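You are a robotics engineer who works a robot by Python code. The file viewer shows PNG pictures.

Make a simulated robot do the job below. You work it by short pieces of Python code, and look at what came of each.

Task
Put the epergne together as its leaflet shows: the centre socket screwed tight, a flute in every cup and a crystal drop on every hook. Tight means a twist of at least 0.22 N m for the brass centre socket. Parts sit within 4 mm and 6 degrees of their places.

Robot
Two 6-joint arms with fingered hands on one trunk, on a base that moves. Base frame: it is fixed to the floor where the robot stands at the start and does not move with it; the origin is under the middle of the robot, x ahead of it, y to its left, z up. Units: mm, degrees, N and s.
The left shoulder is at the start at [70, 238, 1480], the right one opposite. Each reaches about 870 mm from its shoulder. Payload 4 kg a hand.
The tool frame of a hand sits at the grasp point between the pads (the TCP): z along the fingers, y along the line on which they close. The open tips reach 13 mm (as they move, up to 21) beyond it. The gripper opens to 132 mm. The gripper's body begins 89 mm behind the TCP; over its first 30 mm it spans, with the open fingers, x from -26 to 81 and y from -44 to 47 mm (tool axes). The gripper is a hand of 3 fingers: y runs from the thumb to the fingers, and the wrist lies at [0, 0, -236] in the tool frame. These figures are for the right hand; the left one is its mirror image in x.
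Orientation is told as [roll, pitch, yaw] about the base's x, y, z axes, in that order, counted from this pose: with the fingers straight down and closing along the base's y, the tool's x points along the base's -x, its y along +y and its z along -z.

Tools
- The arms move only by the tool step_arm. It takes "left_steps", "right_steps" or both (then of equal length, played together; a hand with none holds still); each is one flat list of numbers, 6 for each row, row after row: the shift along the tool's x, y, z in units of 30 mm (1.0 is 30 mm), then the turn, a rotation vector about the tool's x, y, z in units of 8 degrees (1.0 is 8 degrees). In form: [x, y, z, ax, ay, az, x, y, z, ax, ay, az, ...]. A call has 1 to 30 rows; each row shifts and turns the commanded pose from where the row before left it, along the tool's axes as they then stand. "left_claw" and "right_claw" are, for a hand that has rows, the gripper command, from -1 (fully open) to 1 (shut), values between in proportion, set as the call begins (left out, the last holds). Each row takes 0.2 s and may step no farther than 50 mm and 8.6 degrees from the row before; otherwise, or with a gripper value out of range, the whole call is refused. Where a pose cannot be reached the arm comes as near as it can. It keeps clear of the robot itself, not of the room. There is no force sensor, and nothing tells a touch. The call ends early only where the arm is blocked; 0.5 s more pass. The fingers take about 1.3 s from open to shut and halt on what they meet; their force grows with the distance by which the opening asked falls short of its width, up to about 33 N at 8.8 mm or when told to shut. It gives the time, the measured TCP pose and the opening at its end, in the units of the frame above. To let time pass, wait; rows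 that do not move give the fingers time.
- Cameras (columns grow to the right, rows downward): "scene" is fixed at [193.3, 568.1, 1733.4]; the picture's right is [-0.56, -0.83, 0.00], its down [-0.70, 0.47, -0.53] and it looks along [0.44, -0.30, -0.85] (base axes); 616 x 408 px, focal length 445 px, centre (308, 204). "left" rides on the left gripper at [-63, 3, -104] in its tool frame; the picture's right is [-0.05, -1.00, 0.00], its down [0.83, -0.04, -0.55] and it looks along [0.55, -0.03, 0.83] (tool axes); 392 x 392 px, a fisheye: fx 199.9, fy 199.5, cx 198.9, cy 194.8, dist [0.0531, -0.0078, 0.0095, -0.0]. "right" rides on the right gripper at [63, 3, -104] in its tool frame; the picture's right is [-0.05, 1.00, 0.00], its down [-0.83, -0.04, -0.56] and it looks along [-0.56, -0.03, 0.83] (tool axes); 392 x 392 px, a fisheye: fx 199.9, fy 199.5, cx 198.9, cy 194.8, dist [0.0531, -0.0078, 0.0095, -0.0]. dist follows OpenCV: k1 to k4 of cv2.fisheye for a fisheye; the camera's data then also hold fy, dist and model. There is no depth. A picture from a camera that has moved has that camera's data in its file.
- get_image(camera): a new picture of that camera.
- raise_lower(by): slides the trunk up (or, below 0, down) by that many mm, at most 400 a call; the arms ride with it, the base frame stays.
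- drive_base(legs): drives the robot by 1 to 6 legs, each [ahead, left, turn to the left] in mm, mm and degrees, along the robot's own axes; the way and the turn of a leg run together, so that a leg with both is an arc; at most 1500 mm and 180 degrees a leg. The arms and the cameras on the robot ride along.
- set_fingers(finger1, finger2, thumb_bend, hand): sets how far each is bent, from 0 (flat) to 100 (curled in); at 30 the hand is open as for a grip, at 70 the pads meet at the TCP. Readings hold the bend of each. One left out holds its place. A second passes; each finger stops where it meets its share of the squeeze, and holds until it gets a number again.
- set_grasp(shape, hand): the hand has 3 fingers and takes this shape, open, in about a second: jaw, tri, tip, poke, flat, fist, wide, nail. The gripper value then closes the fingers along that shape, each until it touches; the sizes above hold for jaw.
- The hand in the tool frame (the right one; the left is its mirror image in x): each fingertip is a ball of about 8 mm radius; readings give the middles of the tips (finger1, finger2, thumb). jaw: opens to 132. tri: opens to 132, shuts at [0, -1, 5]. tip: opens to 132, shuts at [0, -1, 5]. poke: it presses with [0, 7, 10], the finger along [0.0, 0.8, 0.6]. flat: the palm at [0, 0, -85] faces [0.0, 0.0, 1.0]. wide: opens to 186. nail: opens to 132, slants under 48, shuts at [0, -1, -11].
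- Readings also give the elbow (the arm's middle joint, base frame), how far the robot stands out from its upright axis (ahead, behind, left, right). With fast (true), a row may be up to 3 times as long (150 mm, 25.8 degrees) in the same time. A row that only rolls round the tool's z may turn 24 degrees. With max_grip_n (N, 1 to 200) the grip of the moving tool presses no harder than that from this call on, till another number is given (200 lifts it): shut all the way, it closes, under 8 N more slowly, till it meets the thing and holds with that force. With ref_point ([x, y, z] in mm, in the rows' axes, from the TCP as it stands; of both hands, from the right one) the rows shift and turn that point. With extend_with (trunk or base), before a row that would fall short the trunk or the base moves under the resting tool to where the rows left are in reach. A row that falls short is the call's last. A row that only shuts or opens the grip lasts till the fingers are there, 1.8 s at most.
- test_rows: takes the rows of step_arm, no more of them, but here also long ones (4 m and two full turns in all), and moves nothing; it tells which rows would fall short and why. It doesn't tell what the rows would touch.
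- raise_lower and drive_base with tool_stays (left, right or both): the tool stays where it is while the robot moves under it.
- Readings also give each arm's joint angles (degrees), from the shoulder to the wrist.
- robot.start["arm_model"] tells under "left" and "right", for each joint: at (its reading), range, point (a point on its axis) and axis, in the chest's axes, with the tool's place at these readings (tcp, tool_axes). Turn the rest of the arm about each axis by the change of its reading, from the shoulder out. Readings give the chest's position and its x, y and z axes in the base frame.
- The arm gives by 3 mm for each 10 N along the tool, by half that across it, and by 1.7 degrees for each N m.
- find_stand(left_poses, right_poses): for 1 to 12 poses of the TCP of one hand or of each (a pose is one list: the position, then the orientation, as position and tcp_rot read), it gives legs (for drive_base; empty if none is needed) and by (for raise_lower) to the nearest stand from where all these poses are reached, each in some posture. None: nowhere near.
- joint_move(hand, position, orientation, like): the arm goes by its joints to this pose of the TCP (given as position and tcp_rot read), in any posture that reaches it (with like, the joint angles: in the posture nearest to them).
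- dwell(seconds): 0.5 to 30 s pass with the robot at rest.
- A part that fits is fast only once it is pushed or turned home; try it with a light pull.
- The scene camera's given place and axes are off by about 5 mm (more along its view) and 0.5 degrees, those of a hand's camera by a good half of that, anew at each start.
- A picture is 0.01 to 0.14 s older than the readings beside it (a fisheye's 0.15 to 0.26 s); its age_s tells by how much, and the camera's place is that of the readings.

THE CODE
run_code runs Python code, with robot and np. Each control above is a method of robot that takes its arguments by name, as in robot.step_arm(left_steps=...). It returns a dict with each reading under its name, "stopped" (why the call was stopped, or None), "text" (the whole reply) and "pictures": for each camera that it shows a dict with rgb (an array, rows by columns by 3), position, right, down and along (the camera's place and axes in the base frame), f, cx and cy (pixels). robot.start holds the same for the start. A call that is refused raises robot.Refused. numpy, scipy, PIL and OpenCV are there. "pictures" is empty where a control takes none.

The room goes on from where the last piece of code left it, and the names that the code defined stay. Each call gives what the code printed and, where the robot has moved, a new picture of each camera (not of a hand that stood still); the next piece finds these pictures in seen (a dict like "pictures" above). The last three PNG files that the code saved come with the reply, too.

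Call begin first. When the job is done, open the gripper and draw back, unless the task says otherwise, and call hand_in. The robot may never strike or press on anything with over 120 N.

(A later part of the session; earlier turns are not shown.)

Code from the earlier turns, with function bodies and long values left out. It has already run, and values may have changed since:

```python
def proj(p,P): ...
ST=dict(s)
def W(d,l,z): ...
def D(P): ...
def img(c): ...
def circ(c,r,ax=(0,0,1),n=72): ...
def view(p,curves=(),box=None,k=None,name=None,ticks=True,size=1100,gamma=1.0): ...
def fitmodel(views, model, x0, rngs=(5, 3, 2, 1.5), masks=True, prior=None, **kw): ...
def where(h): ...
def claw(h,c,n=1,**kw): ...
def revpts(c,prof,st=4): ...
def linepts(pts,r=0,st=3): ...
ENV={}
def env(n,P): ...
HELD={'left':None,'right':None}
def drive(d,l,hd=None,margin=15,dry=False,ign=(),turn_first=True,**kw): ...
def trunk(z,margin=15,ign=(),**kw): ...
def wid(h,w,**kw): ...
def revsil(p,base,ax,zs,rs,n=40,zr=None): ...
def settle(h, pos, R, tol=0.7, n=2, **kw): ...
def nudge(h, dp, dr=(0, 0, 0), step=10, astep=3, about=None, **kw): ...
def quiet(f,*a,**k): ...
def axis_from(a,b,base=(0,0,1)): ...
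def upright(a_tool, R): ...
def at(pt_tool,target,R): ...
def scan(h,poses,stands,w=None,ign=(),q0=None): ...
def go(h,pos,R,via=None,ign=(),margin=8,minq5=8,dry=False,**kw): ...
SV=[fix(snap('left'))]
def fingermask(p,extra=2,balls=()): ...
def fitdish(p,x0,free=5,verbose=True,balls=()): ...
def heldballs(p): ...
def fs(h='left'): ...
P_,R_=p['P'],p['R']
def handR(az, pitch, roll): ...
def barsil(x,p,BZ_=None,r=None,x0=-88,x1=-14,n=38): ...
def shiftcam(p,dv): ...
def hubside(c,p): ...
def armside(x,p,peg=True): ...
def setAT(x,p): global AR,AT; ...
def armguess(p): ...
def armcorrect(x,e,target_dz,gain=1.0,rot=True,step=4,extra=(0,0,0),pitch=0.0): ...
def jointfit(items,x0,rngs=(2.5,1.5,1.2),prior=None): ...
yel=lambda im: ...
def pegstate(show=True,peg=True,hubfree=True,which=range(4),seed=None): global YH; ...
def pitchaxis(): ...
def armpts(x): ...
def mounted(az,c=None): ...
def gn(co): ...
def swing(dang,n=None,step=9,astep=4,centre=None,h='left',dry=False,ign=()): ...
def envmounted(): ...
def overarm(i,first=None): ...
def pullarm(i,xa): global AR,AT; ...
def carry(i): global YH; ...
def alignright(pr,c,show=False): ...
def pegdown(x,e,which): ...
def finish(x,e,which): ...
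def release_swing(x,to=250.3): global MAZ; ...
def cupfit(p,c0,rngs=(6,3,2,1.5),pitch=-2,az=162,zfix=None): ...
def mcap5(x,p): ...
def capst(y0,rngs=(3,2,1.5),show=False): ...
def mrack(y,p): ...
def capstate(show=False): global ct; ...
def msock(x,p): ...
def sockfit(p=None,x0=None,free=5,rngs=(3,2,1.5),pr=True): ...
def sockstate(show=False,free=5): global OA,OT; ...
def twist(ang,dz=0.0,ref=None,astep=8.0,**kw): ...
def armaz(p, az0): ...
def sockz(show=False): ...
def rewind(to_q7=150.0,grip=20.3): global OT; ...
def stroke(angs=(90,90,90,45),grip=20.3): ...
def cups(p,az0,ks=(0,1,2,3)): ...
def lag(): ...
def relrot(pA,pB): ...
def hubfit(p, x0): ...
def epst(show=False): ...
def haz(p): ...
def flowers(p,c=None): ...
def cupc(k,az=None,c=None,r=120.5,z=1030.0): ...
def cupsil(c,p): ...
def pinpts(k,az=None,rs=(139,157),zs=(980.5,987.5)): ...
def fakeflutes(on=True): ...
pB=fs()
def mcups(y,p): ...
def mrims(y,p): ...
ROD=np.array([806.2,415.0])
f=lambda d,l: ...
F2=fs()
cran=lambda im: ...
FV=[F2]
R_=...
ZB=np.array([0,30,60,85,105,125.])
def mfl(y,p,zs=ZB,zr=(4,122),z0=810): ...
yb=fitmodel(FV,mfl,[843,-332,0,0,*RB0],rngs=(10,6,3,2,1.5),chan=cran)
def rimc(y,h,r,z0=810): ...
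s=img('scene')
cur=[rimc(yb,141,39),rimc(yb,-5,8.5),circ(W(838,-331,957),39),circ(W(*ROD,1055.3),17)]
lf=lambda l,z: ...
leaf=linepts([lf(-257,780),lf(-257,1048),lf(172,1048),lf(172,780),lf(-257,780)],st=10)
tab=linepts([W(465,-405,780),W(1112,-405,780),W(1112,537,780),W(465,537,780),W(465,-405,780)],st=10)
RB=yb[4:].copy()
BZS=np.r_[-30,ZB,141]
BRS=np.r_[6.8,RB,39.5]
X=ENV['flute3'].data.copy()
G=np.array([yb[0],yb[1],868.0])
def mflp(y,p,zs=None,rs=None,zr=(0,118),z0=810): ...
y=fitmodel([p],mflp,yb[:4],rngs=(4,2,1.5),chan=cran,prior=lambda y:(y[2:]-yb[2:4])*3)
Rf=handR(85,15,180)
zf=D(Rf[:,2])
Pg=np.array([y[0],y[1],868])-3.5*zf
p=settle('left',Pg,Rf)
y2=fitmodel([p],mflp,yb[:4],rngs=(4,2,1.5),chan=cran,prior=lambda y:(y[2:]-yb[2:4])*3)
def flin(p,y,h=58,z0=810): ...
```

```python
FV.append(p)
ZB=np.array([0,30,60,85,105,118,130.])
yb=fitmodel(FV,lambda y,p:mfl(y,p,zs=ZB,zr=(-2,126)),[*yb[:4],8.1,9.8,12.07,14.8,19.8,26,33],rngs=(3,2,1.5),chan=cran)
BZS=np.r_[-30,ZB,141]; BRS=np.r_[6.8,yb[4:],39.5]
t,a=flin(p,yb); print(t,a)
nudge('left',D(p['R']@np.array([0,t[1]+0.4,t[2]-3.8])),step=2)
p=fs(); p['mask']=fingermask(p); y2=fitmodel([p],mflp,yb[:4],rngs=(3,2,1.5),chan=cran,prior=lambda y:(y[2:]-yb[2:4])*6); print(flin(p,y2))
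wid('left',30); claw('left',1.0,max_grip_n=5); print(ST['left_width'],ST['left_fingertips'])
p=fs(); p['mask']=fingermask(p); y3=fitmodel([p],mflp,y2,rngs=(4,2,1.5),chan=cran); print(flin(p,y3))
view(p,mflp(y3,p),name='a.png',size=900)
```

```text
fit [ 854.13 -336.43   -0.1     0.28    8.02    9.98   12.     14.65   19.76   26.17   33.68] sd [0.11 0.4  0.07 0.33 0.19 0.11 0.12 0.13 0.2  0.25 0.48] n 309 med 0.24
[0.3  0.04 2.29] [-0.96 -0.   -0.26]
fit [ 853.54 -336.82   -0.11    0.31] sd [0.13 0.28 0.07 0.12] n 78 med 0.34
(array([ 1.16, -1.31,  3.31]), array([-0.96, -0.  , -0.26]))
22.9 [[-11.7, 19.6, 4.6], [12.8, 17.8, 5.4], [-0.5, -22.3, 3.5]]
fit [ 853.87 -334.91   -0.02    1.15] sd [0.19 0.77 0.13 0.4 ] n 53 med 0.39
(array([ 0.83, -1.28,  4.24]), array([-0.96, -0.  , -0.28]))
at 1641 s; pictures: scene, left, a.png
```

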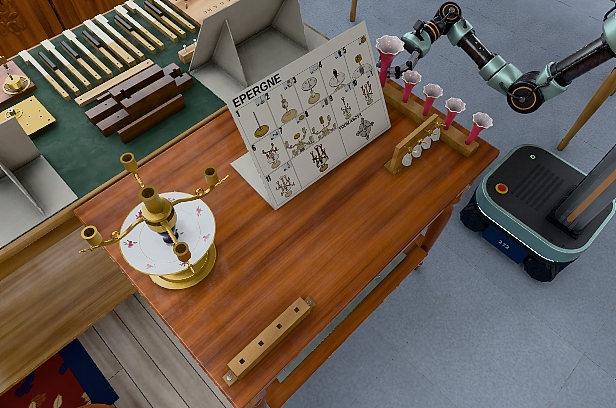

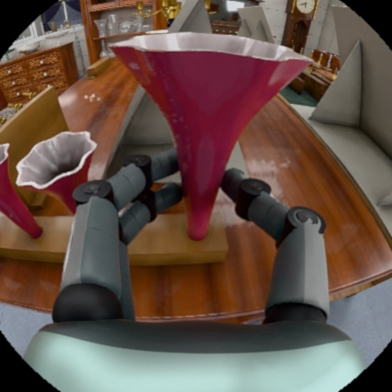

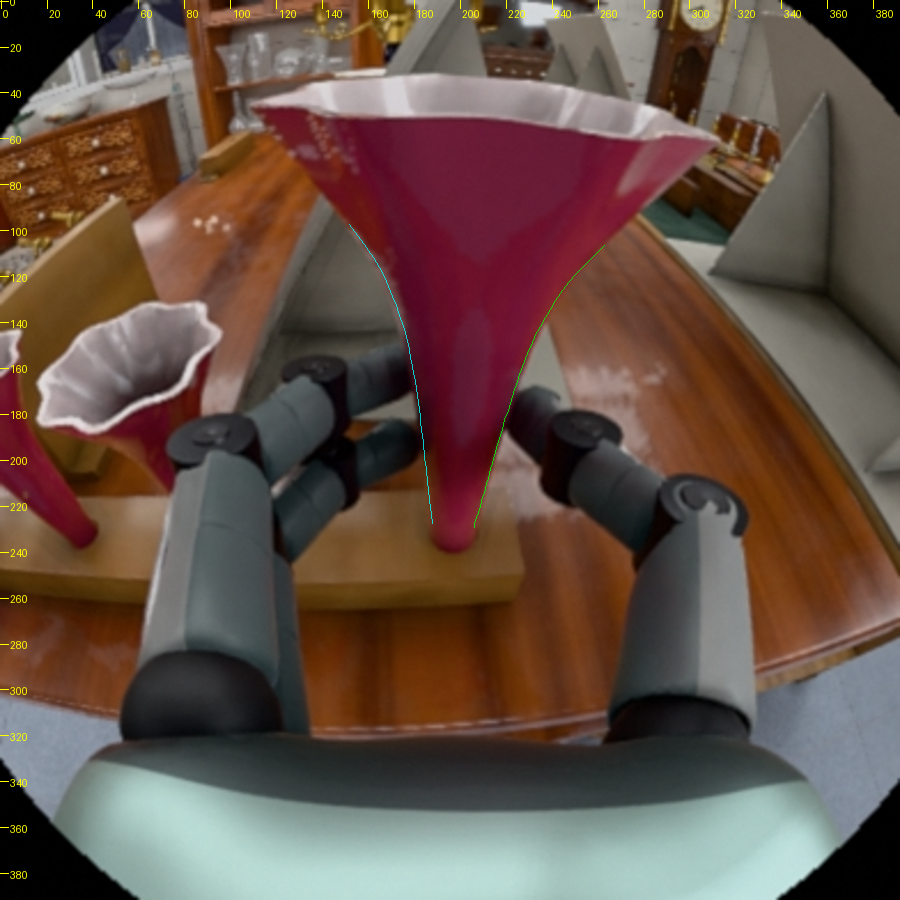

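```python
wid('left',19.2,max_grip_n=14); print(ST['left_width'],ST['left_fingertips'])
def flheld(t,a,zs,rs,h,zr,p=None,show=None,bot=None,pri=0.0):
    # t,a: point at height h on the axis and axis, in the tool frame. returns refit
    p=p or fs(); p['mask']=fingermask(p)
    c0=p['P']+p['R']@t; a0=p['R']@a; u=np.cross(a0,[0,1,0.]); u/=np.linalg.norm(u); v=np.cross(a0,u)
    def geo(y):
        ax=a0+np.radians(y[2])*u+np.radians(y[3])*v; ax/=np.linalg.norm(ax); return c0+y[0]*u+y[1]*v+y[4]*a0,ax
    def m(y,p):
        c,ax=geo(y); out=revsil(p,c-h*ax,ax,zs,rs,n=50,zr=zr)
        if bot is not None:
            cb=c+(bot[0]-h)*ax; w_=p['position']-cb; w_-=(w_@ax)*ax; w_/=np.linalg.norm(w_); s_=np.cross(ax,w_); th=np.linspace(-1.1,1.1,12)
            out.append(cb+bot[1]*(np.cos(th)[:,None]*w_+np.sin(th)[:,None]*s_))
        return out
    y=quiet(fitmodel,[p],m,np.zeros(5),rngs=(5,3,2,1.5),chan=cran,prior=lambda y:np.r_[y[:4]*pri,y[4]*0.7])
    c,ax=geo(y)
    if show: view(p,m(y,p),show,name='a.png',size=900)
    return p,p['R'].T@(c-p['P']),p['R'].T@ax,D(c),D(ax)
FT,FA=flin(p,y3)
p,t,a,c,ax=flheld(FT,FA,BZS,BRS,58,(0,124)); print(t,a,c,np.degrees(ax[:2]))
for dz in (8,12,25):
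    nudge('left',(0,0,dz),step=5)
    p,t,a,c,ax=flheld(t,a,BZS,BRS,58,(-10,124),show=(200,170,130)); print(t,a,c,np.degrees(ax[:2]))
```

```text
23.1 [[-11.7, 19.6, 4.6], [12.8, 17.8, 5.4], [-0.6, -19.6, 3.9]]
[-2.92 -0.79  0.51] [-0.95 -0.   -0.31] [ 853.03 -338.65  872.5 ] [-0.31 -3.17]
[-0.24 -0.96  2.33] [-0.96 -0.   -0.28] [ 853.8  -337.85  877.24] [-0.22 -1.35]
[-0.02 -1.03  2.15] [-0.96 -0.   -0.27] [ 854.36 -338.83  889.37] [-0.18 -0.93]
[ 0.32 -0.91  1.94] [-0.96 -0.   -0.27] [ 853.71 -338.88  913.5 ] [ 0.02 -0.48]
at 1647 s; pictures: scene, left, a.png
```

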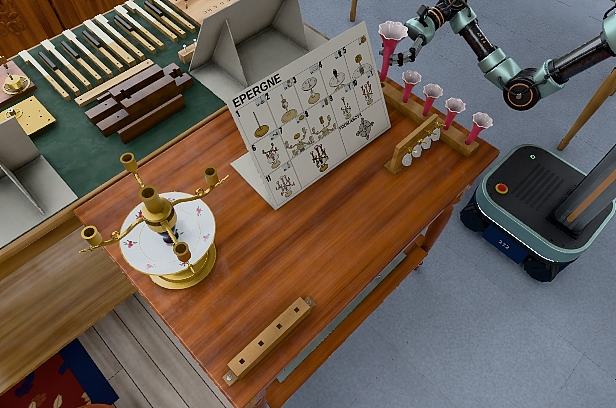

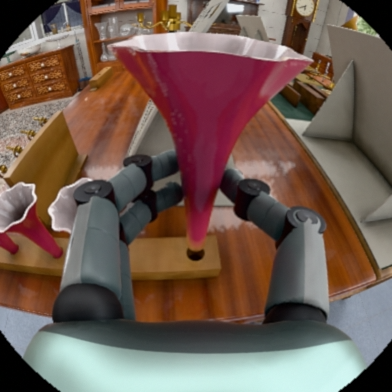

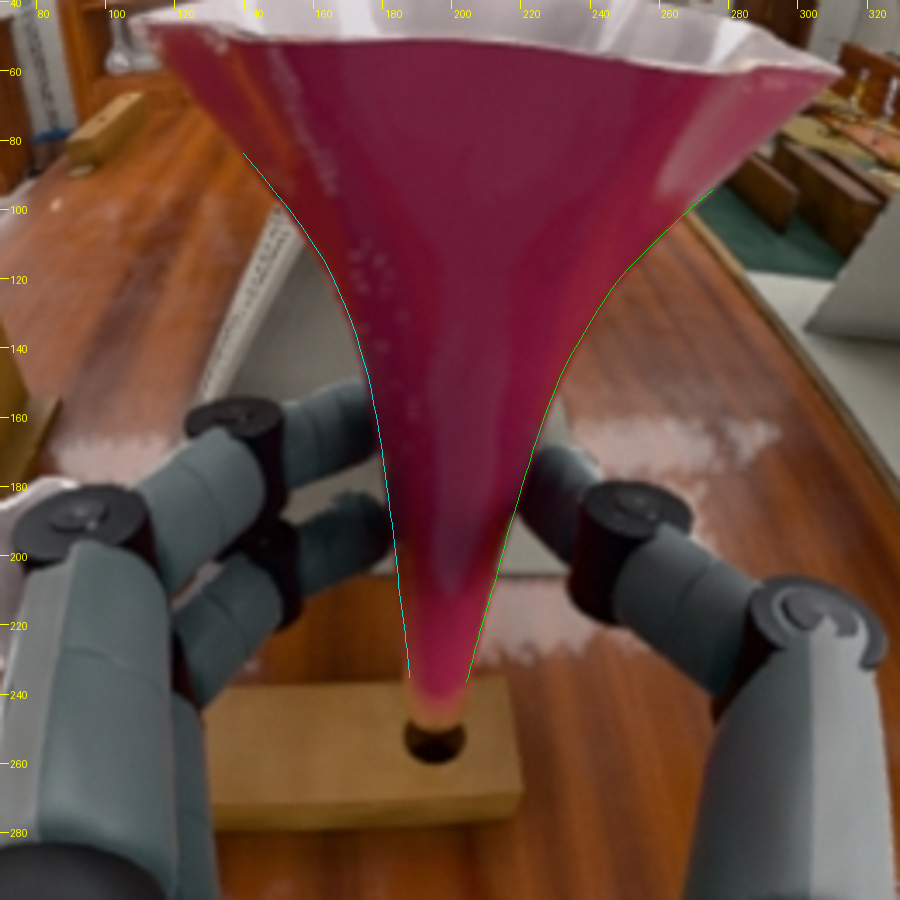

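```python
ENV.pop('flute4'); FT,FA=t,a
def flsph(t,a,zs,rs,h):
    z=np.linspace(zs[0]+5,zs[-1]-6,16); r=np.interp(z,zs,rs); S=[np.r_[t+(zz-h)*a,min(rr,14)] for zz,rr in zip(z,r)]
    u=np.cross(a,[0,1,0.]);u/=np.linalg.norm(u);v=np.cross(a,u)
    for zz in (zs[-1]-3,zs[-1]-18):
        rr=np.interp(zz,zs,rs); S+=[np.r_[t+(zz-h)*a+(rr-6)*(np.cos(k)*u+np.sin(k)*v),7] for k in np.linspace(0,2*np.pi,14,endpoint=False)]
    return np.array(S)
HELD['left']=flsph(FT,FA,BZS,BRS,58)
go('left',[850,-380,985],handR(80,15,180),step=10,astep=3)
go('left',[850,-440,990],handR(50,15,180),step=10,astep=3)
trunk(1390)
p,t,a,c,ax=flheld(FT,FA,BZS,BRS,58,(-10,124),show=(200,170,130)); print(t,a,c,np.degrees(ax[:2]))
drive(215,-882,0); drive(212,-400,0)
p,t,a,c,ax=flheld(FT,FA,BZS,BRS,58,(-10,124),show=(200,170,130)); print(t,a,c,np.degrees(ax[:2]))
Pf=np.array([*ROD,1112.]);
for az in (35,45,55): scan('left',[(Pf+[0,0,60],handR(az,15,180)),(Pf,handR(az,15,180))],[(215,-30,0,1390),(215,-60,0,1340)],ign=('socket','rod','cap'),q0=[20,10,0,80,-70,-60,150])
```

```text
base d 323 l -882 heading 0.2 chest z 1390
[12.74 -1.39 13.77] [-0.99 -0.   -0.16] [ 857.18 -434.23 1223.39] [4.28 4.65]
base d 215 l -881 heading 0.2 chest z 1390
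base d 210 l -394 heading 0.1 chest z 1389
[-0.12 -1.05  3.25] [-0.95  0.   -0.32] [ 741.64   46.99 1237.55] [-1.99 -2.45]
(215, -30, 0, 1390) err 0 [  4.  23.   0. 118. -25. -64. 135.] [ -0.  20.   0. 112. -32. -55. 141.] minq5 55 {'hub': (26.7, 'held'), 'm2': (28.9, 'held'), 'm3': (29.2, 'held'), 'm1': (30.0, 'held'), 'm0': (30.2, 'held')}
(215, -60, 0, 1340) err 0 [  8.  35.   0. 121. -15. -71. 138.] [  2.  31.   0. 116. -22. -62. 141.] minq5 62 {'hub': (26.7, 'held'), 'm2': (28.9, 'held'), 'm3': (29.2, 'held'), 'm1': (30.0, 'held'), 'm0': (30.2, 'held')}
(215, -30, 0, 1390) err 0 [  9.  12.   0. 114. -39. -68. 135.] [  5.  11.   0. 108. -45. -61. 143.] minq5 61 {'hub': (26.7, 'held'), 'm2': (29.0, 'held'), 'm3': (29.1, 'held'), 'm1': (30.1, 'held'), 'm0': (30.2, 'held')}
(215, -60, 0, 1340) err 0 [ 13.  22.   0. 117. -30. -76. 133.] [  8.  20.   0. 112. -35. -68. 140.] minq5 68 {'hub': (26.7, 'held'), 'm2': (29.0, 'held'), 'm3': (29.1, 'held'), 'm1': (30.1, 'held'), 'm0': (30.2, 'held')}
(215, -30, 0, 1390) err 0 [ 14.   5.   0. 108. -53. -72. 138.] [ 10.   4.   0. 102. -56. -66. 147.] minq5 66 {'hub': (26.7, 'held'), 'm3': (29.0, 'held'), 'm2': (29.1, 'held'), 'm0': (30.1, 'held'), 'm1': (30.2, 'held')}
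(215, -60, 0, 1340) err 0 [ 19.  13.   0. 111. -44. -79. 133.] [ 13.  11.   0. 107. -47. -72. 141.] minq5 72 {'hub': (26.7, 'held'), 'm3': (29.0, 'held'), 'm2': (29.1, 'held'), 'm0': (30.1, 'held'), 'm1': (30.2, 'held')}
at 1661 s; pictures: scene, right, left, a.png
```

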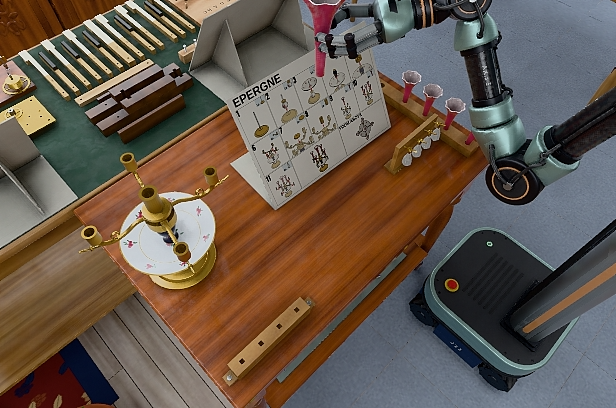

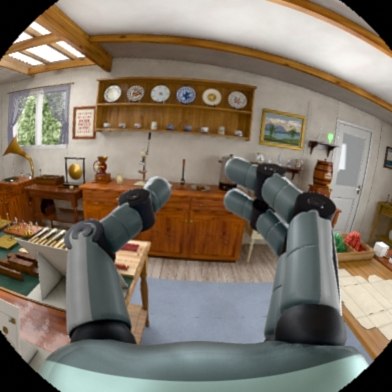

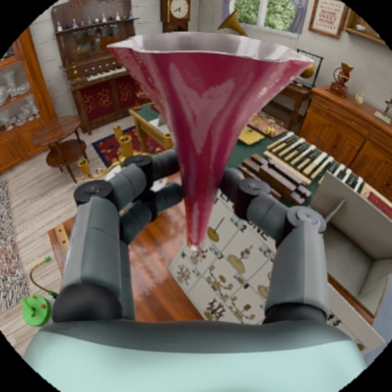

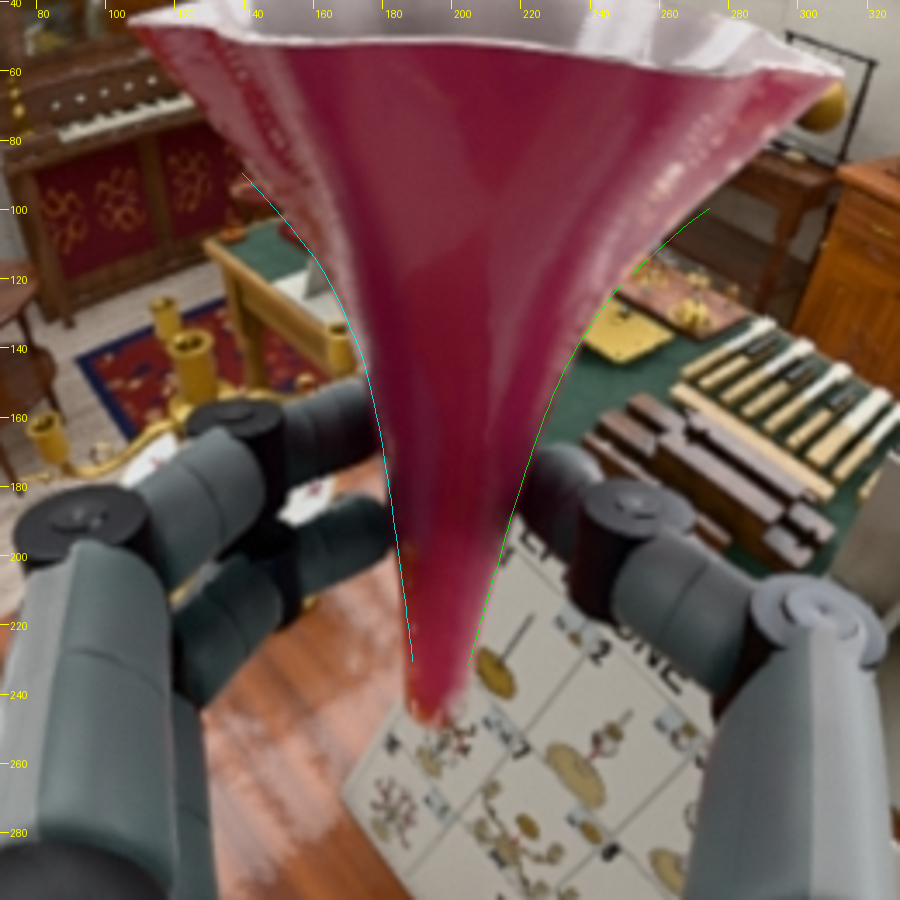

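```python
FT=np.array([0.5,-1.0,2.8]); FA=np.array([-np.cos(np.radians(15.2)),0,-np.sin(np.radians(15.2))])
HELD['left']=flsph(FT,FA,BZS,BRS,58)
drive(215,-30,0)
Rf=handR(50,15,180); Rf=upright(FA,Rf)
def flc(p,h,t=None,a=None,h0=58): 
    t=FT if t is None else t; a=FA if a is None else a
    return p['P']+p['R']@(t+(h-h0)*a)
go('left',at(FT,[*ROD,1055+86+22],Rf),Rf,step=10,astep=3)
p=fs(); s=img('scene'); A=p['R']@FA
cur=lambda q:revsil(q,flc(p,0),A,BZS,BRS,n=50,zr=(-26,135))+[circ(flc(p,-26),7,A),circ(flc(p,141),39,A),circ(W(*ROD,1055.3),17.2),circ(W(*ROD,1055.3),11)]
view(p,cur(p),(197,240,60),name='a.png',size=900)
u,v=proj(s,flc(p,40)[None])[0]; view(s,cur(s),(u,v,70),name='b.png',size=1000)
```

```text
base d 212 l -37 heading 0.4 chest z 1389
at 1666 s; pictures: scene, right, left, a.png, b.png
```

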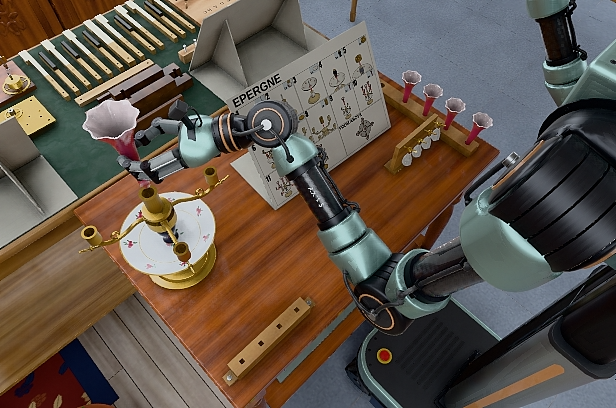

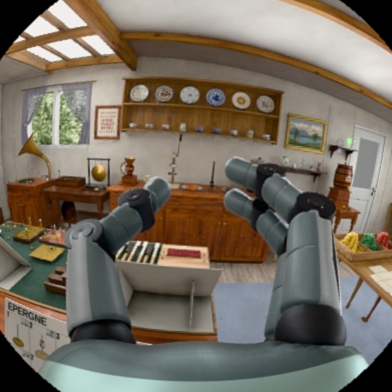

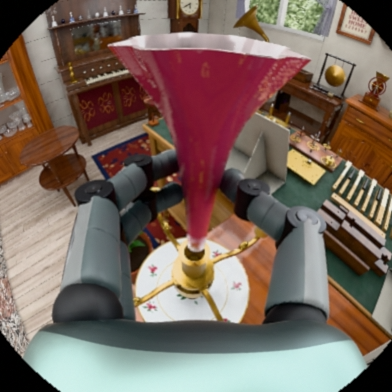

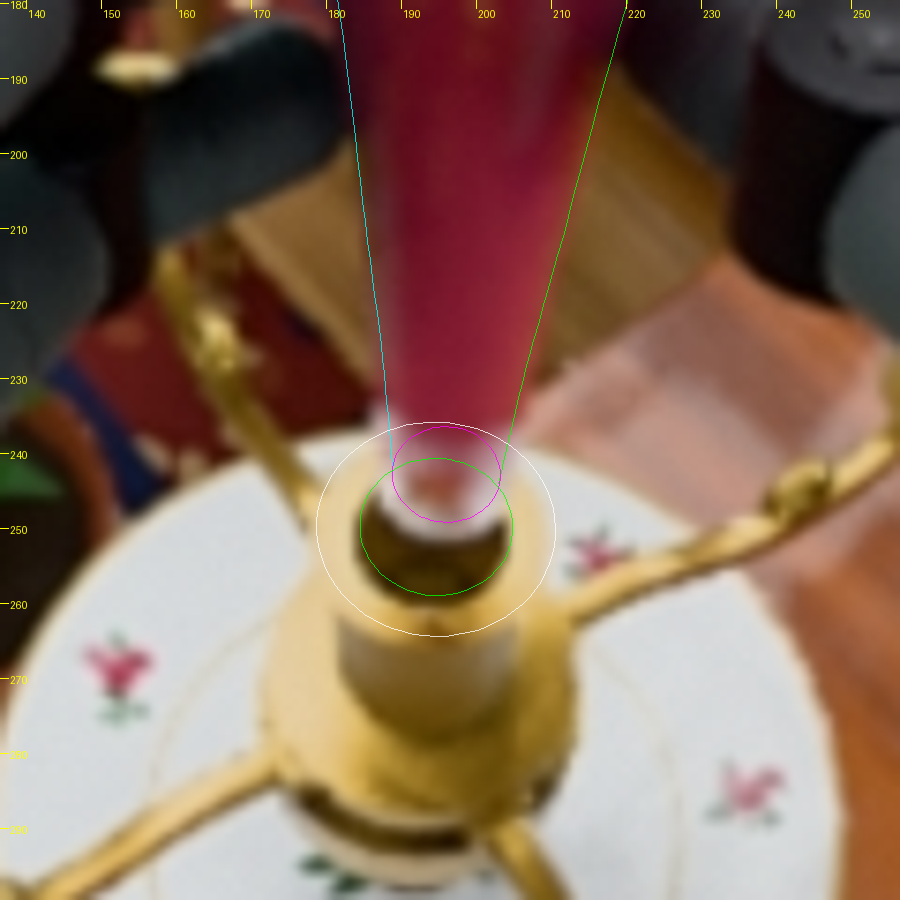

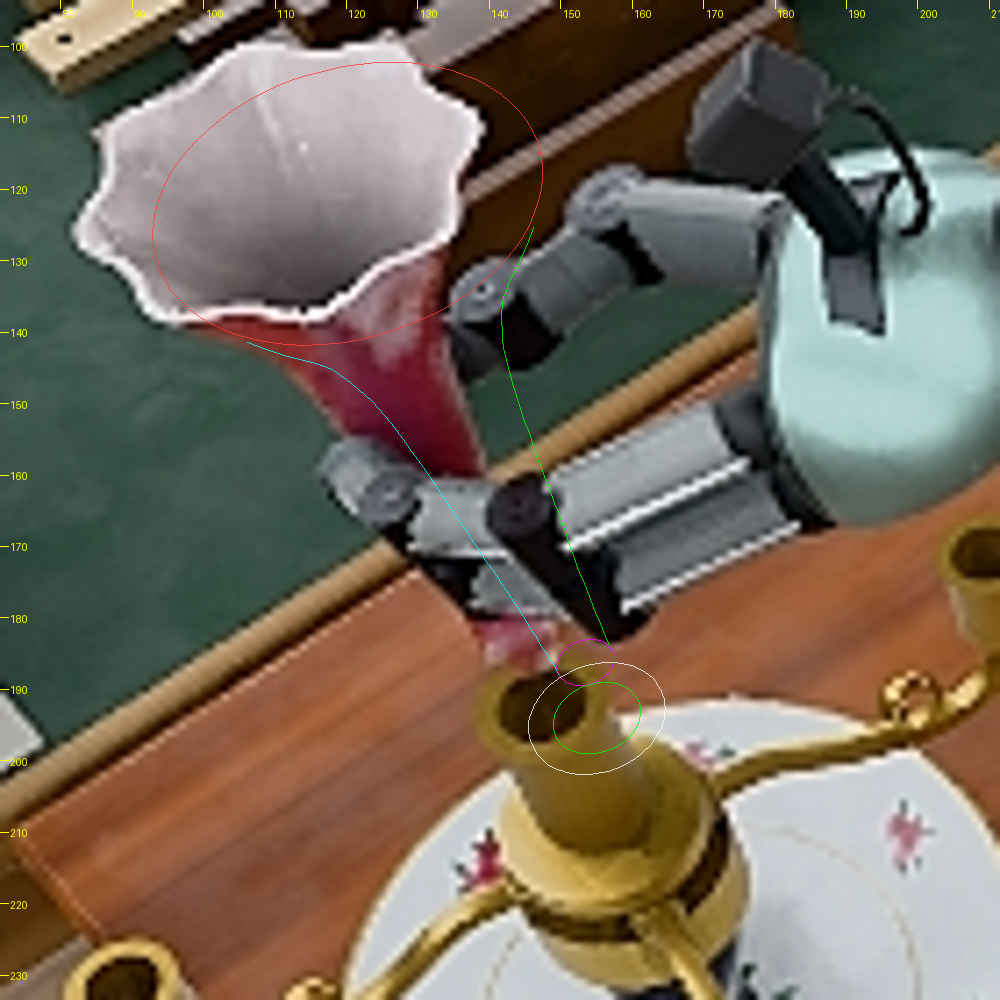

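```python
def rimtrack(p0,p1,box):
    # shift (px) of the held part's rim between two pictures, in three windows
    out=[]
    a=p0['rgb'][...,1].astype(np.float32); b=p1['rgb'][...,1].astype(np.float32)
    for (u0,u1,v0,v1) in box:
        def edge(im):
            s=im[v0:v1,u0:u1]; g=s[:-2]-s[2:]; r=[]
            for c in g.T:
                k=int(np.clip(c.argmax(),1,len(c)-2)); r.append(k+0.5*(c[k-1]-c[k+1])/min(c[k-1]-2*c[k]+c[k+1],-1e-6))
            return np.array(r)
        out.append(round(float(np.median(edge(b)-edge(a))),2))
    return out
BOXB=[(150,170,45,62),(200,220,46,64),(250,270,52,70)]
P0=p
nudge('left',(0,0,-18),step=5)
p=fs(); A=p['R']@FA; print(rimtrack(P0,p,BOXB),D(flc(p,-26)))
xd=fitdish(p,[*ROD,879.5,0,0],free=3,balls=heldballs(p))
cur=lambda q:[circ(flc(p,-26),8.8,A),circ(W(*xd[:2],xd[2]+175.8),17.2),circ(W(*xd[:2],xd[2]+175.8),11)]
view(p,cur(p),(195,245,30),name='a.png',size=900)
s=img('scene'); view(s,(),(146,190,25),name='b.png',size=700)
```

```text
[1.22, 1.31, 1.59] [ 805.35  411.87 1061.08]
left dish [805.62 414.67 880.25   0.     0.  ] n 57 65 med 0.23
at 1668 s; pictures: scene, left, a.png, b.png
```

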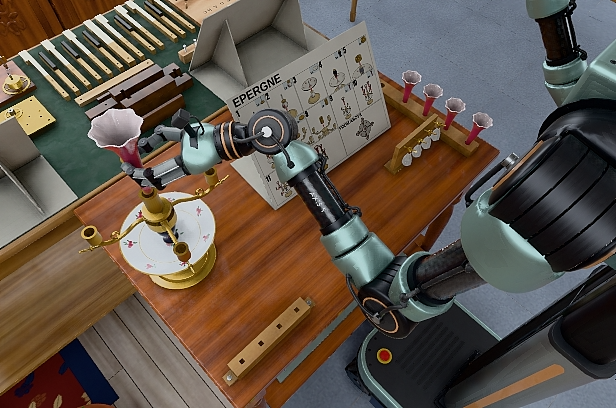

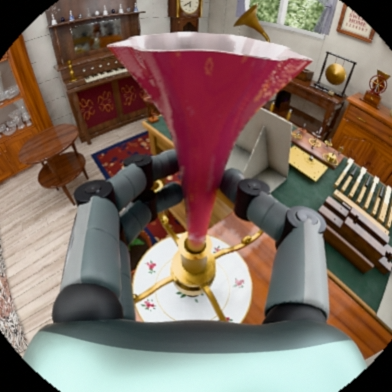

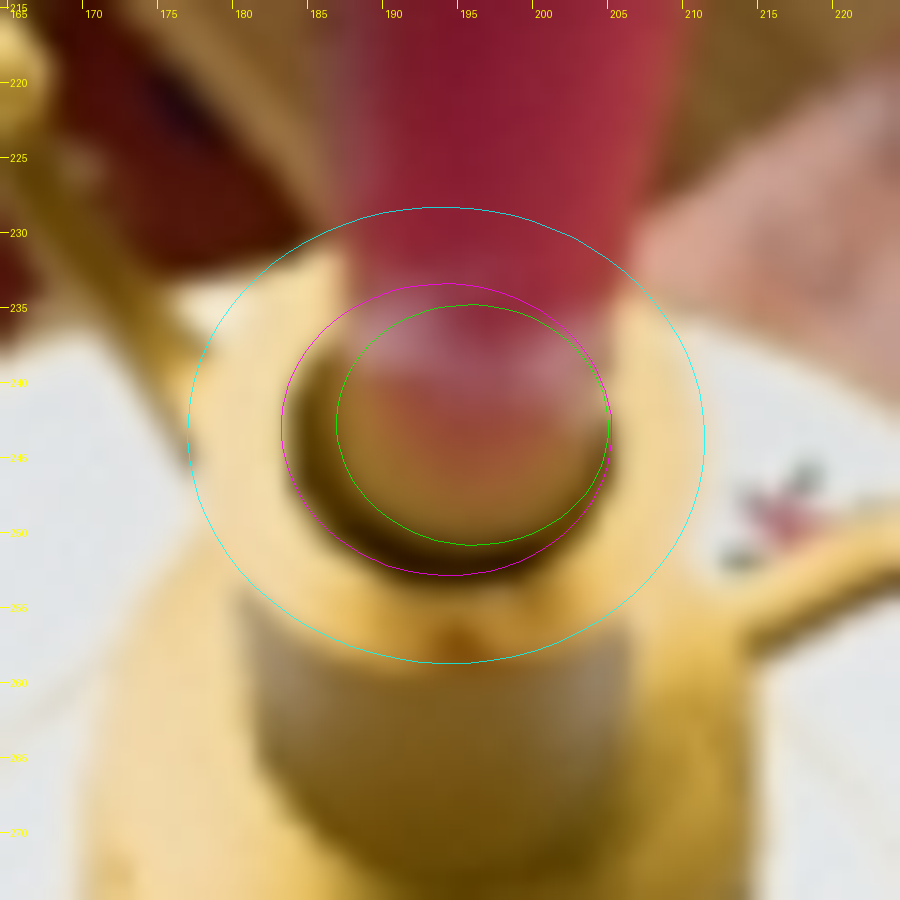

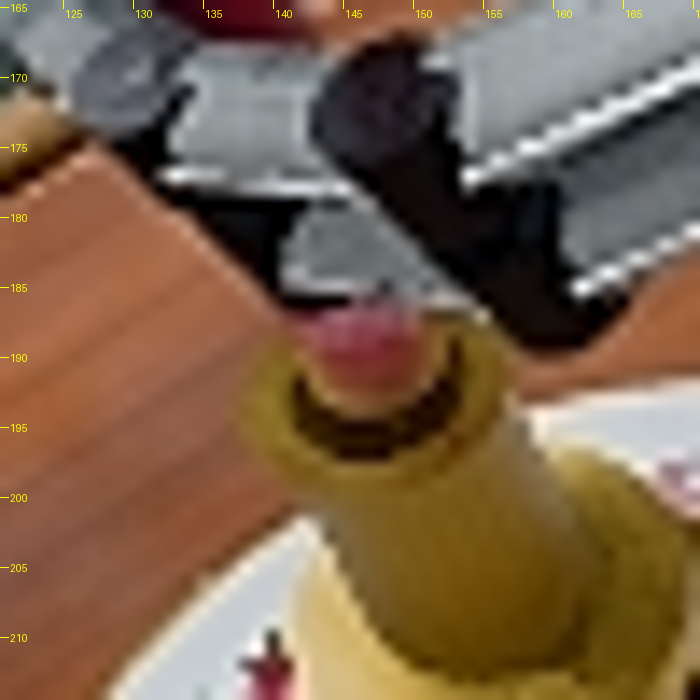

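```python
nudge('left',(-0.6,1.5,0),step=2)
P0=fs()
for dz in (7,7,7,6):
    nudge('left',(0,0,-dz),step=3.5)
    p=fs(); rt=rimtrack(P0,p,BOXB); print(rt,D(flc(p,-26)).round(1),np.degrees(D(p['R']@FA)[:2]).round(1))
    if max(abs(np.array(rt)))>2.5: break
A=p['R']@FA; xd=fitdish(p,[*ROD,879.5,0,0],free=3,balls=heldballs(p))
view(p,[circ(W(*xd[:2],xd[2]+175.8),17.2),circ(W(*xd[:2],xd[2]+175.8),11)],(195,230,35),name='a.png',size=900)
s=img('scene'); view(s,(),(140,170,60),name='b.png',size=800)
```

```text
[0.0, 0.0, 0.0] [ 805.   414.1 1053.9] [-0.  -0.2]
[0.14, 0.03, 0.03] [ 805.7  414.3 1046.9] [-0.1 -0.2]
[0.2, 0.23, 0.39] [ 804.2  413.8 1040.7] [-0.1 -0.2]
[0.17, 0.2, 0.37] [ 804.6  414.1 1034.2] [-0.  -0.2]
left dish [805.39 415.35 879.73   0.     0.  ] n 46 59 med 0.17
at 1674 s; pictures: scene, left, a.png, b.png
```

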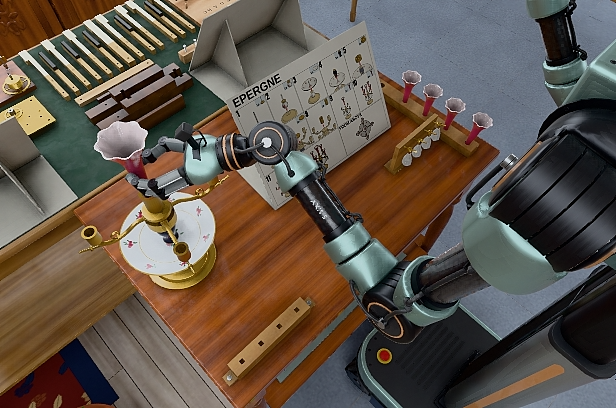

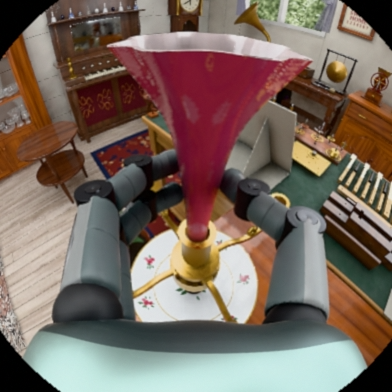

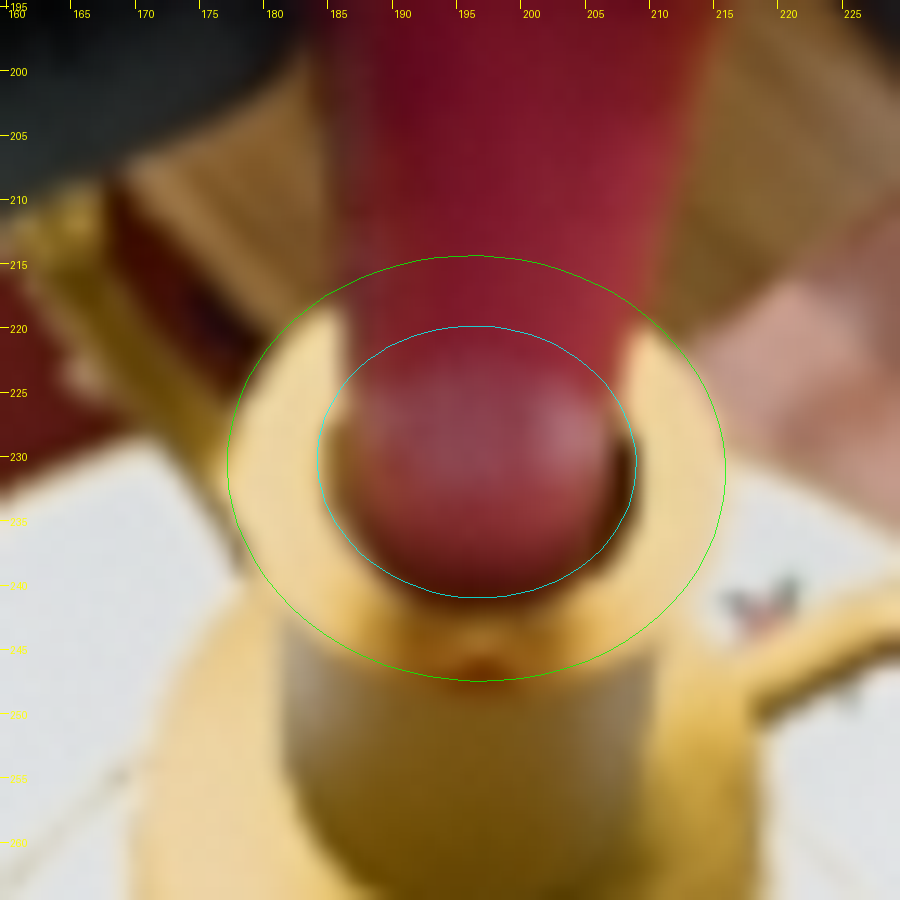

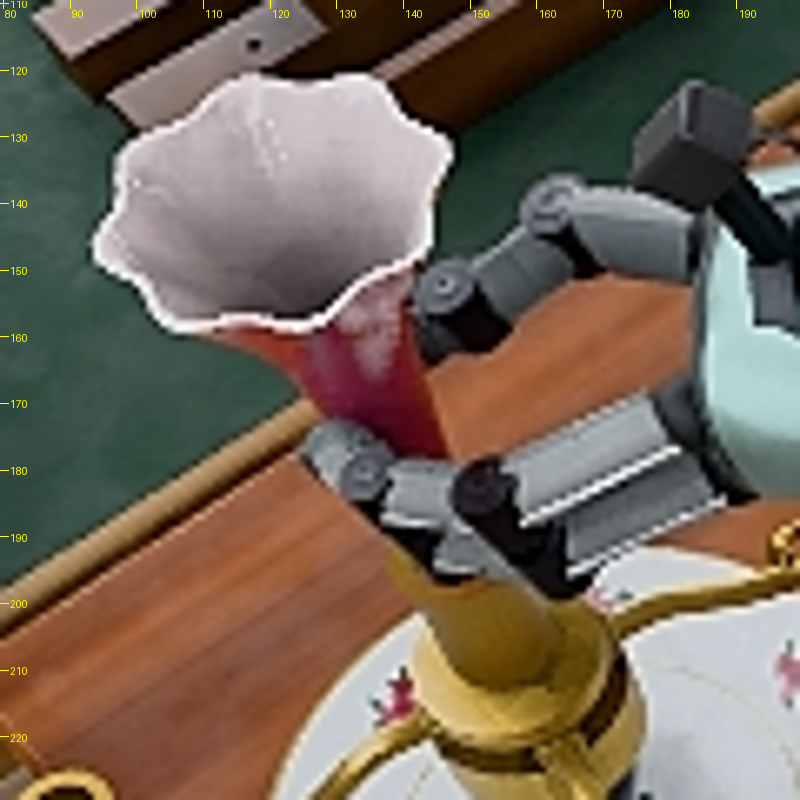

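```python
def relh(p):
    xd=fitdish(p,[*ROD,879.5,0,0],free=3,balls=heldballs(p),verbose=False)
    return D(p['P'])-xd[:3]
print(relh(p).round(1))
last=relh(p)[2]; stall=0
for i in range(7):
    nudge('left',(0,0,-2.5),step=2.5)
    p=fs(); rt=rimtrack(P0,p,BOXB); r=relh(p); print(rt,D(flc(p,-26)).round(1),r.round(1))
    if last-r[2]<1.1 or max(abs(np.array(rt)))>1.5: break
    last=r[2]
```

```text
[ -3.3  -2.8 239.6]
[1.71, 1.41, 1.78] [ 804.5  413.3 1031.2] [ -3.5  -2.3 237. ]
at 1675 s; pictures: scene
```

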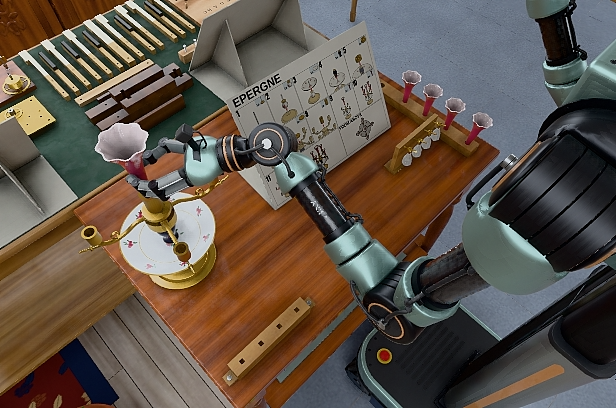

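```python
last=r[2]; Pl=p
for i in range(6):
    nudge('left',(0,0,-2.5),step=2.5)
    p=fs(); rt=rimtrack(Pl,p,BOXB); r=relh(p); print(rt,D(flc(p,-26)).round(1),r.round(1))
    if last-r[2]<1.1 or min(rt)<-1.5 or max(rt)>3: break
    last=r[2]; Pl=p
view(p,name='a.png',size=900)
```

```text
[-0.66, -0.79, -0.89] [ 804.1  414.7 1030.7] [ -3.6  -2.5 235.3]
[-3.1, -2.69, -3.11] [ 804.3  414.2 1029.7] [ -3.5  -2.5 234.9]
at 1677 s; pictures: scene, a.png
```

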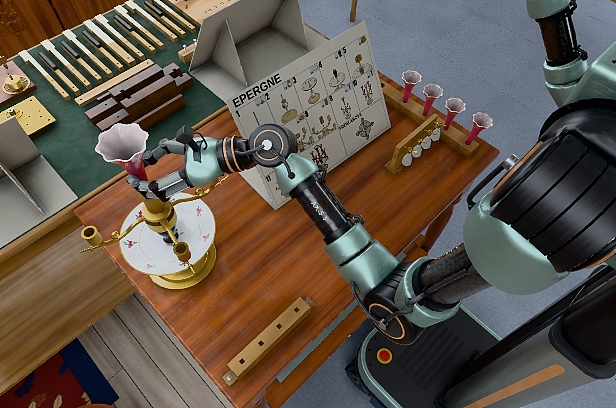

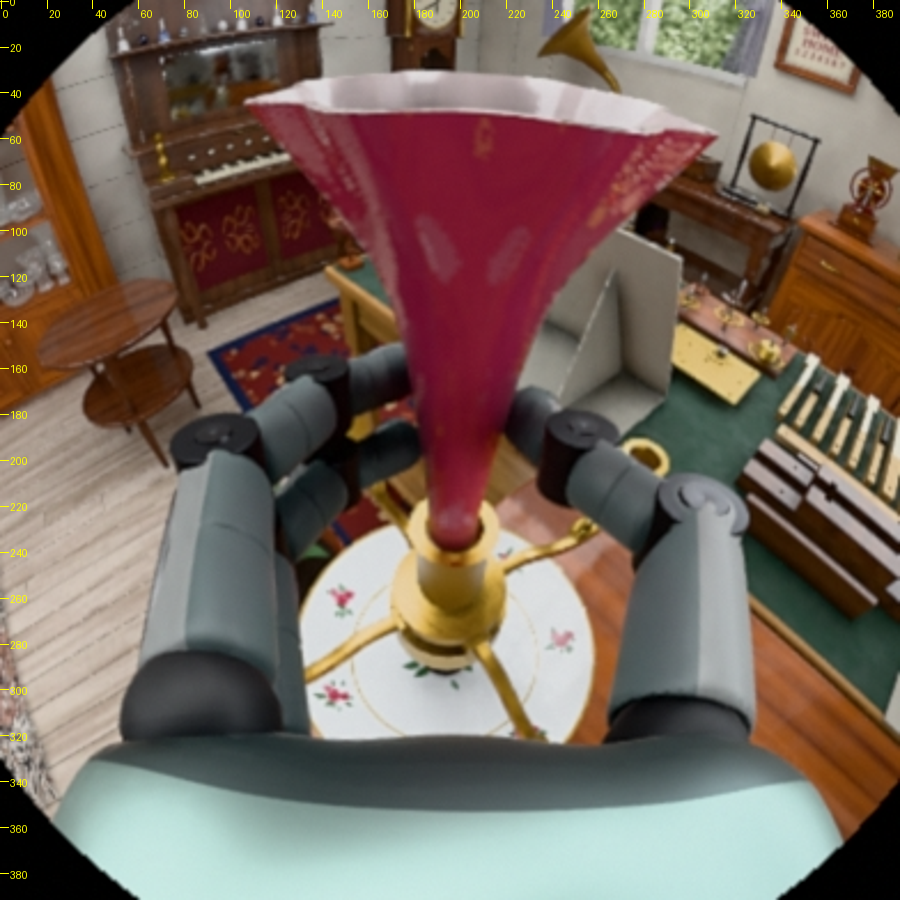

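```python
nudge('left',(0,0,1.5),step=1.5)
Pl=fs()
wid('left',27); p=fs(); print(rimtrack(Pl,p,BOXB))
wid('left',44); p=fs(); print(rimtrack(Pl,p,BOXB))
HELD['left']=None
zf=D(p['R'][:,2]); nudge('left',-70*zf,step=10)
p=fs(); p['mask']=fingermask(p); s=img('scene')
y=fitmodel([p],lambda y,p:mflp(y,p,z0=1056.5,zr=(5,120)),[*ROD,0,0],rngs=(4,2,1.5),chan=cran,prior=lambda y:(y[:2]-ROD)*2)
view(p,mflp([*ROD,0,0],p,z0=1056.5,zr=(0,135))+[circ(W(*ROD,1197.5),39),circ(W(*ROD,1055.3),17.2)],name='a.png',size=900)
view(pB,[circ(W(*D(pB['P']+pB['R']@np.array([-1,1.2,-17.]))[:2],z),11) for z in (1055.3,1030,1025)],(197,190,30),name='b.png',size=700,gamma=0.6)
```

```text
[0.93, 2.96, 7.37]
[4.09, 5.15, 4.52]
fit [804.73 414.93   0.58   0.66] sd [0.35 0.28 0.25 0.22] n 85 med 0.24
at 1683 s; pictures: scene, left, a.png, b.png
```

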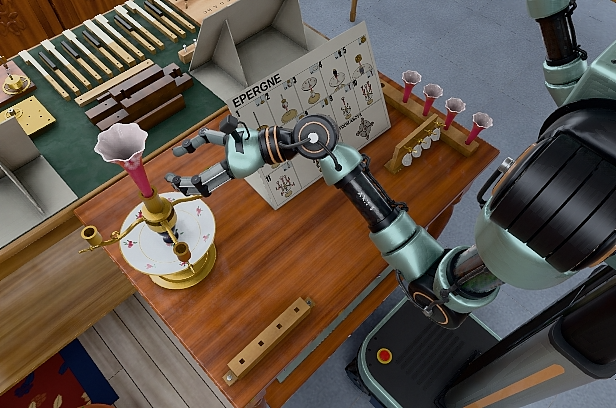

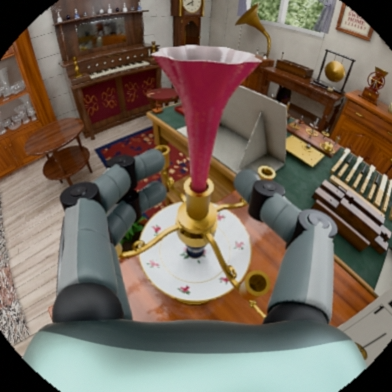

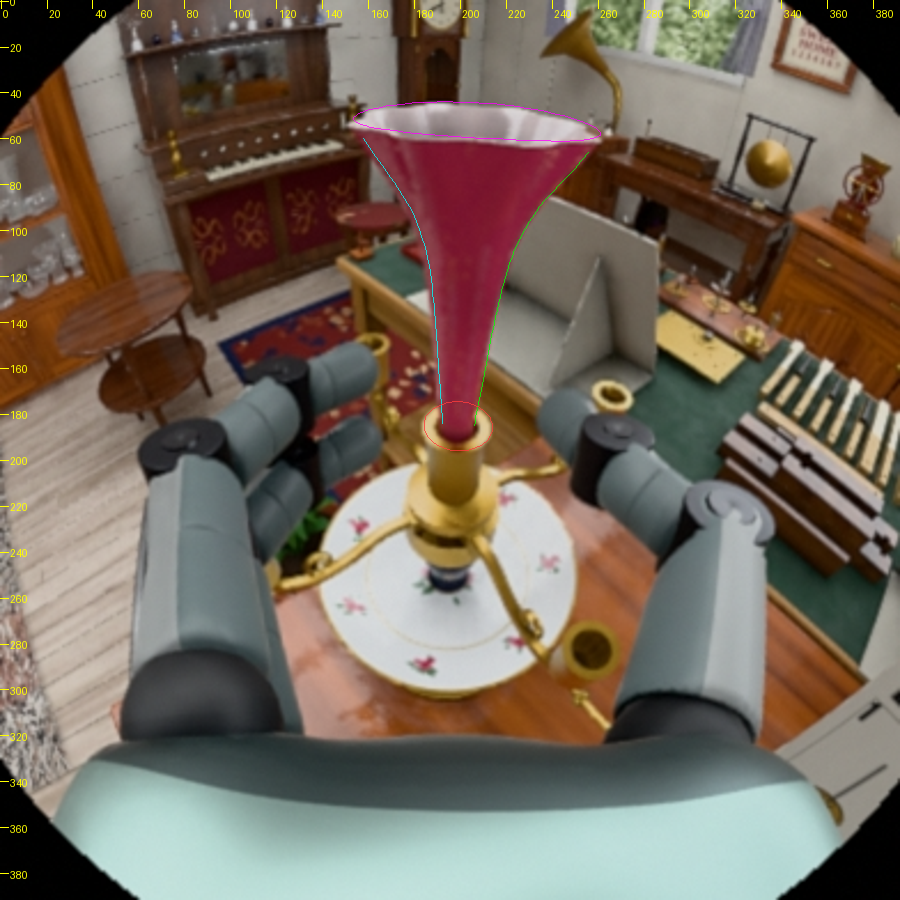

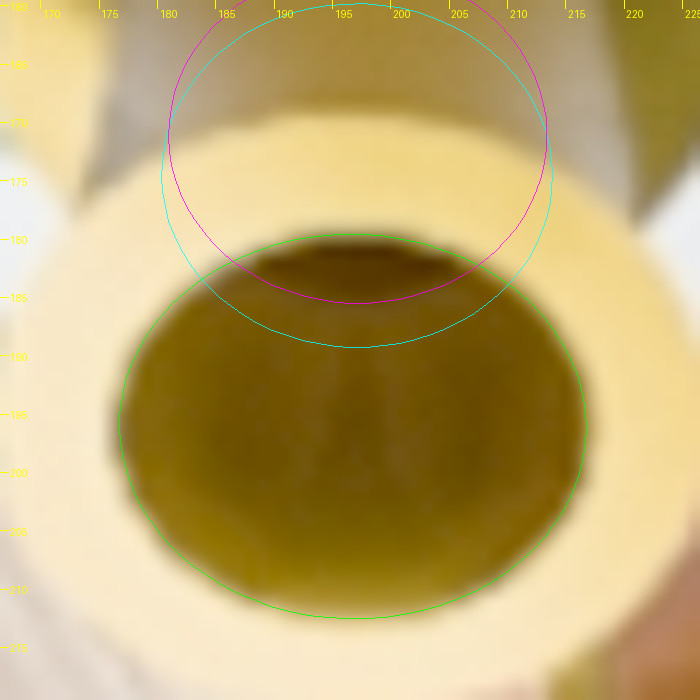

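```python
env('f4',revpts([*ROD,1056.5],list(zip(BRS[1:]+1,BZS[1:]))))
nudge('left',-30*zf,step=15)
drive(150,-400,0); drive(60,-790,0); where('left')
C0=np.array([575,-343,850.])
R_=handR(75,18,180); P_=C0-120*D(R_[:,2])+[0,0,20]
go('left',P_+[0,0,220],R_,step=25,astep=6)
trunk(1170); where('left')
SV=[fs()]
R_=handR(35,18,180); go('left',np.array([555,-343,850.])-95*D(R_[:,2])+[0,0,20],R_,dry=True)
view(SV[0],name='a.png',size=1000)
```

```text
!! left hand out of reach, approached as far as the arm can: row 2 (row 2: the arm would meet the robot's body; short by 8.0 mm and 0.0 degrees)
Traceback (most recent call last):
  File "code291", line 2, in <module>
    nudge('left',-30*zf,step=15)
    ~~~~~^^^^^^^^^^^^^^^^^^^^^^^
  File "code48", line 16, in nudge
    return run_rows(h,mkrows(p,R,[(p1,dR@R)],step,astep),**kw)
  File "code14", line 16, in run_rows
    if r['short']: raise RuntimeError('move ended short')
                   ^^^^^^^^^^^^^^^^^^^^^^^^^^^^^^^^^^^^^^
RuntimeError: move ended short
at 1684 s; pictures: scene, left
```

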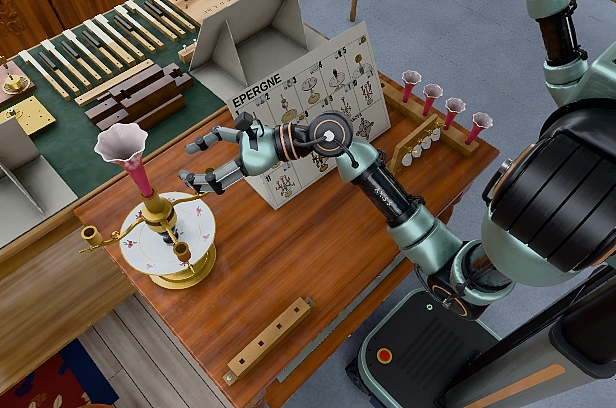

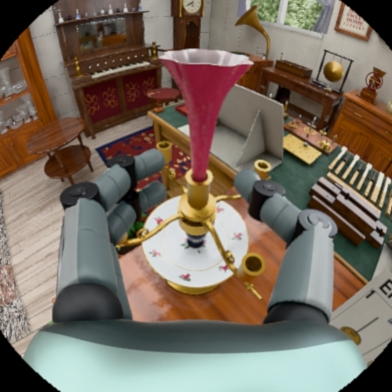

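```python
drive(150,-400,0); drive(60,-850,0); where('left')
C0=np.array([575,-343,850.])
R_=handR(70,18,180); P_=C0-110*D(R_[:,2])+[0,0,20]
go('left',P_+[0,0,220],R_,step=25,astep=6)
trunk(1170); where('left')
SV=[fs()]
R_=handR(30,18,180); go('left',np.array([555,-343,850.])-95*D(R_[:,2])+[0,0,20],R_,dry=True)
view(SV[0],name='a.png',size=1000)
```

```text
base d 153 l -397 heading -0.3 chest z 1389
base d 61 l -852 heading 0.6 chest z 1390
left dlz [ 591.1 -473.7 1138.4] rpy [  0.6 -75.1  49.6] w 42.4 q [-1.1, -10.2, 0.0, 120.5, -61.8, -61.1, 134.0]
Traceback (most recent call last):
  File "code292", line 4, in <module>
    go('left',P_+[0,0,220],R_,step=25,astep=6)
    ~~^^^^^^^^^^^^^^^^^^^^^^^^^^^^^^^^^^^^^^^^
  File "code62", line 14, in go
    if E.max()>2 or np.abs(Q[:,5]).min()<minq5 or dq>35 or bad: raise RuntimeError('plan bad: '+msg+' min %s max %s'%(Q.min(0),Q.max(0)))
                                                                ^^^^^^^^^^^^^^^^^^^^^^^^^^^^^^^^^^^^^^^^^^^^^^^^^^^^^^^^^^^^^^^^^^^^^^^^^
RuntimeError: plan bad: err 0.0 minq5 63 dq 3 qend [  2. -10.   0. 116. -73. -77. 145.] clear {} | left hand would fall short: row 1, 2 (row 1: the arm would meet the robot's body; short by 28.0 mm and 9.0 degrees; another posture of the arm reaches the last pose; with extend_with the robot looks for a place from which the rows are in reach) min [ -0.54 -11.4    0.   116.01 -73.26 -77.15 136.22] max [  2.01 -10.45   0.   119.19 -64.63 -62.91 144.93]
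at 1691 s; pictures: scene, right, left
```

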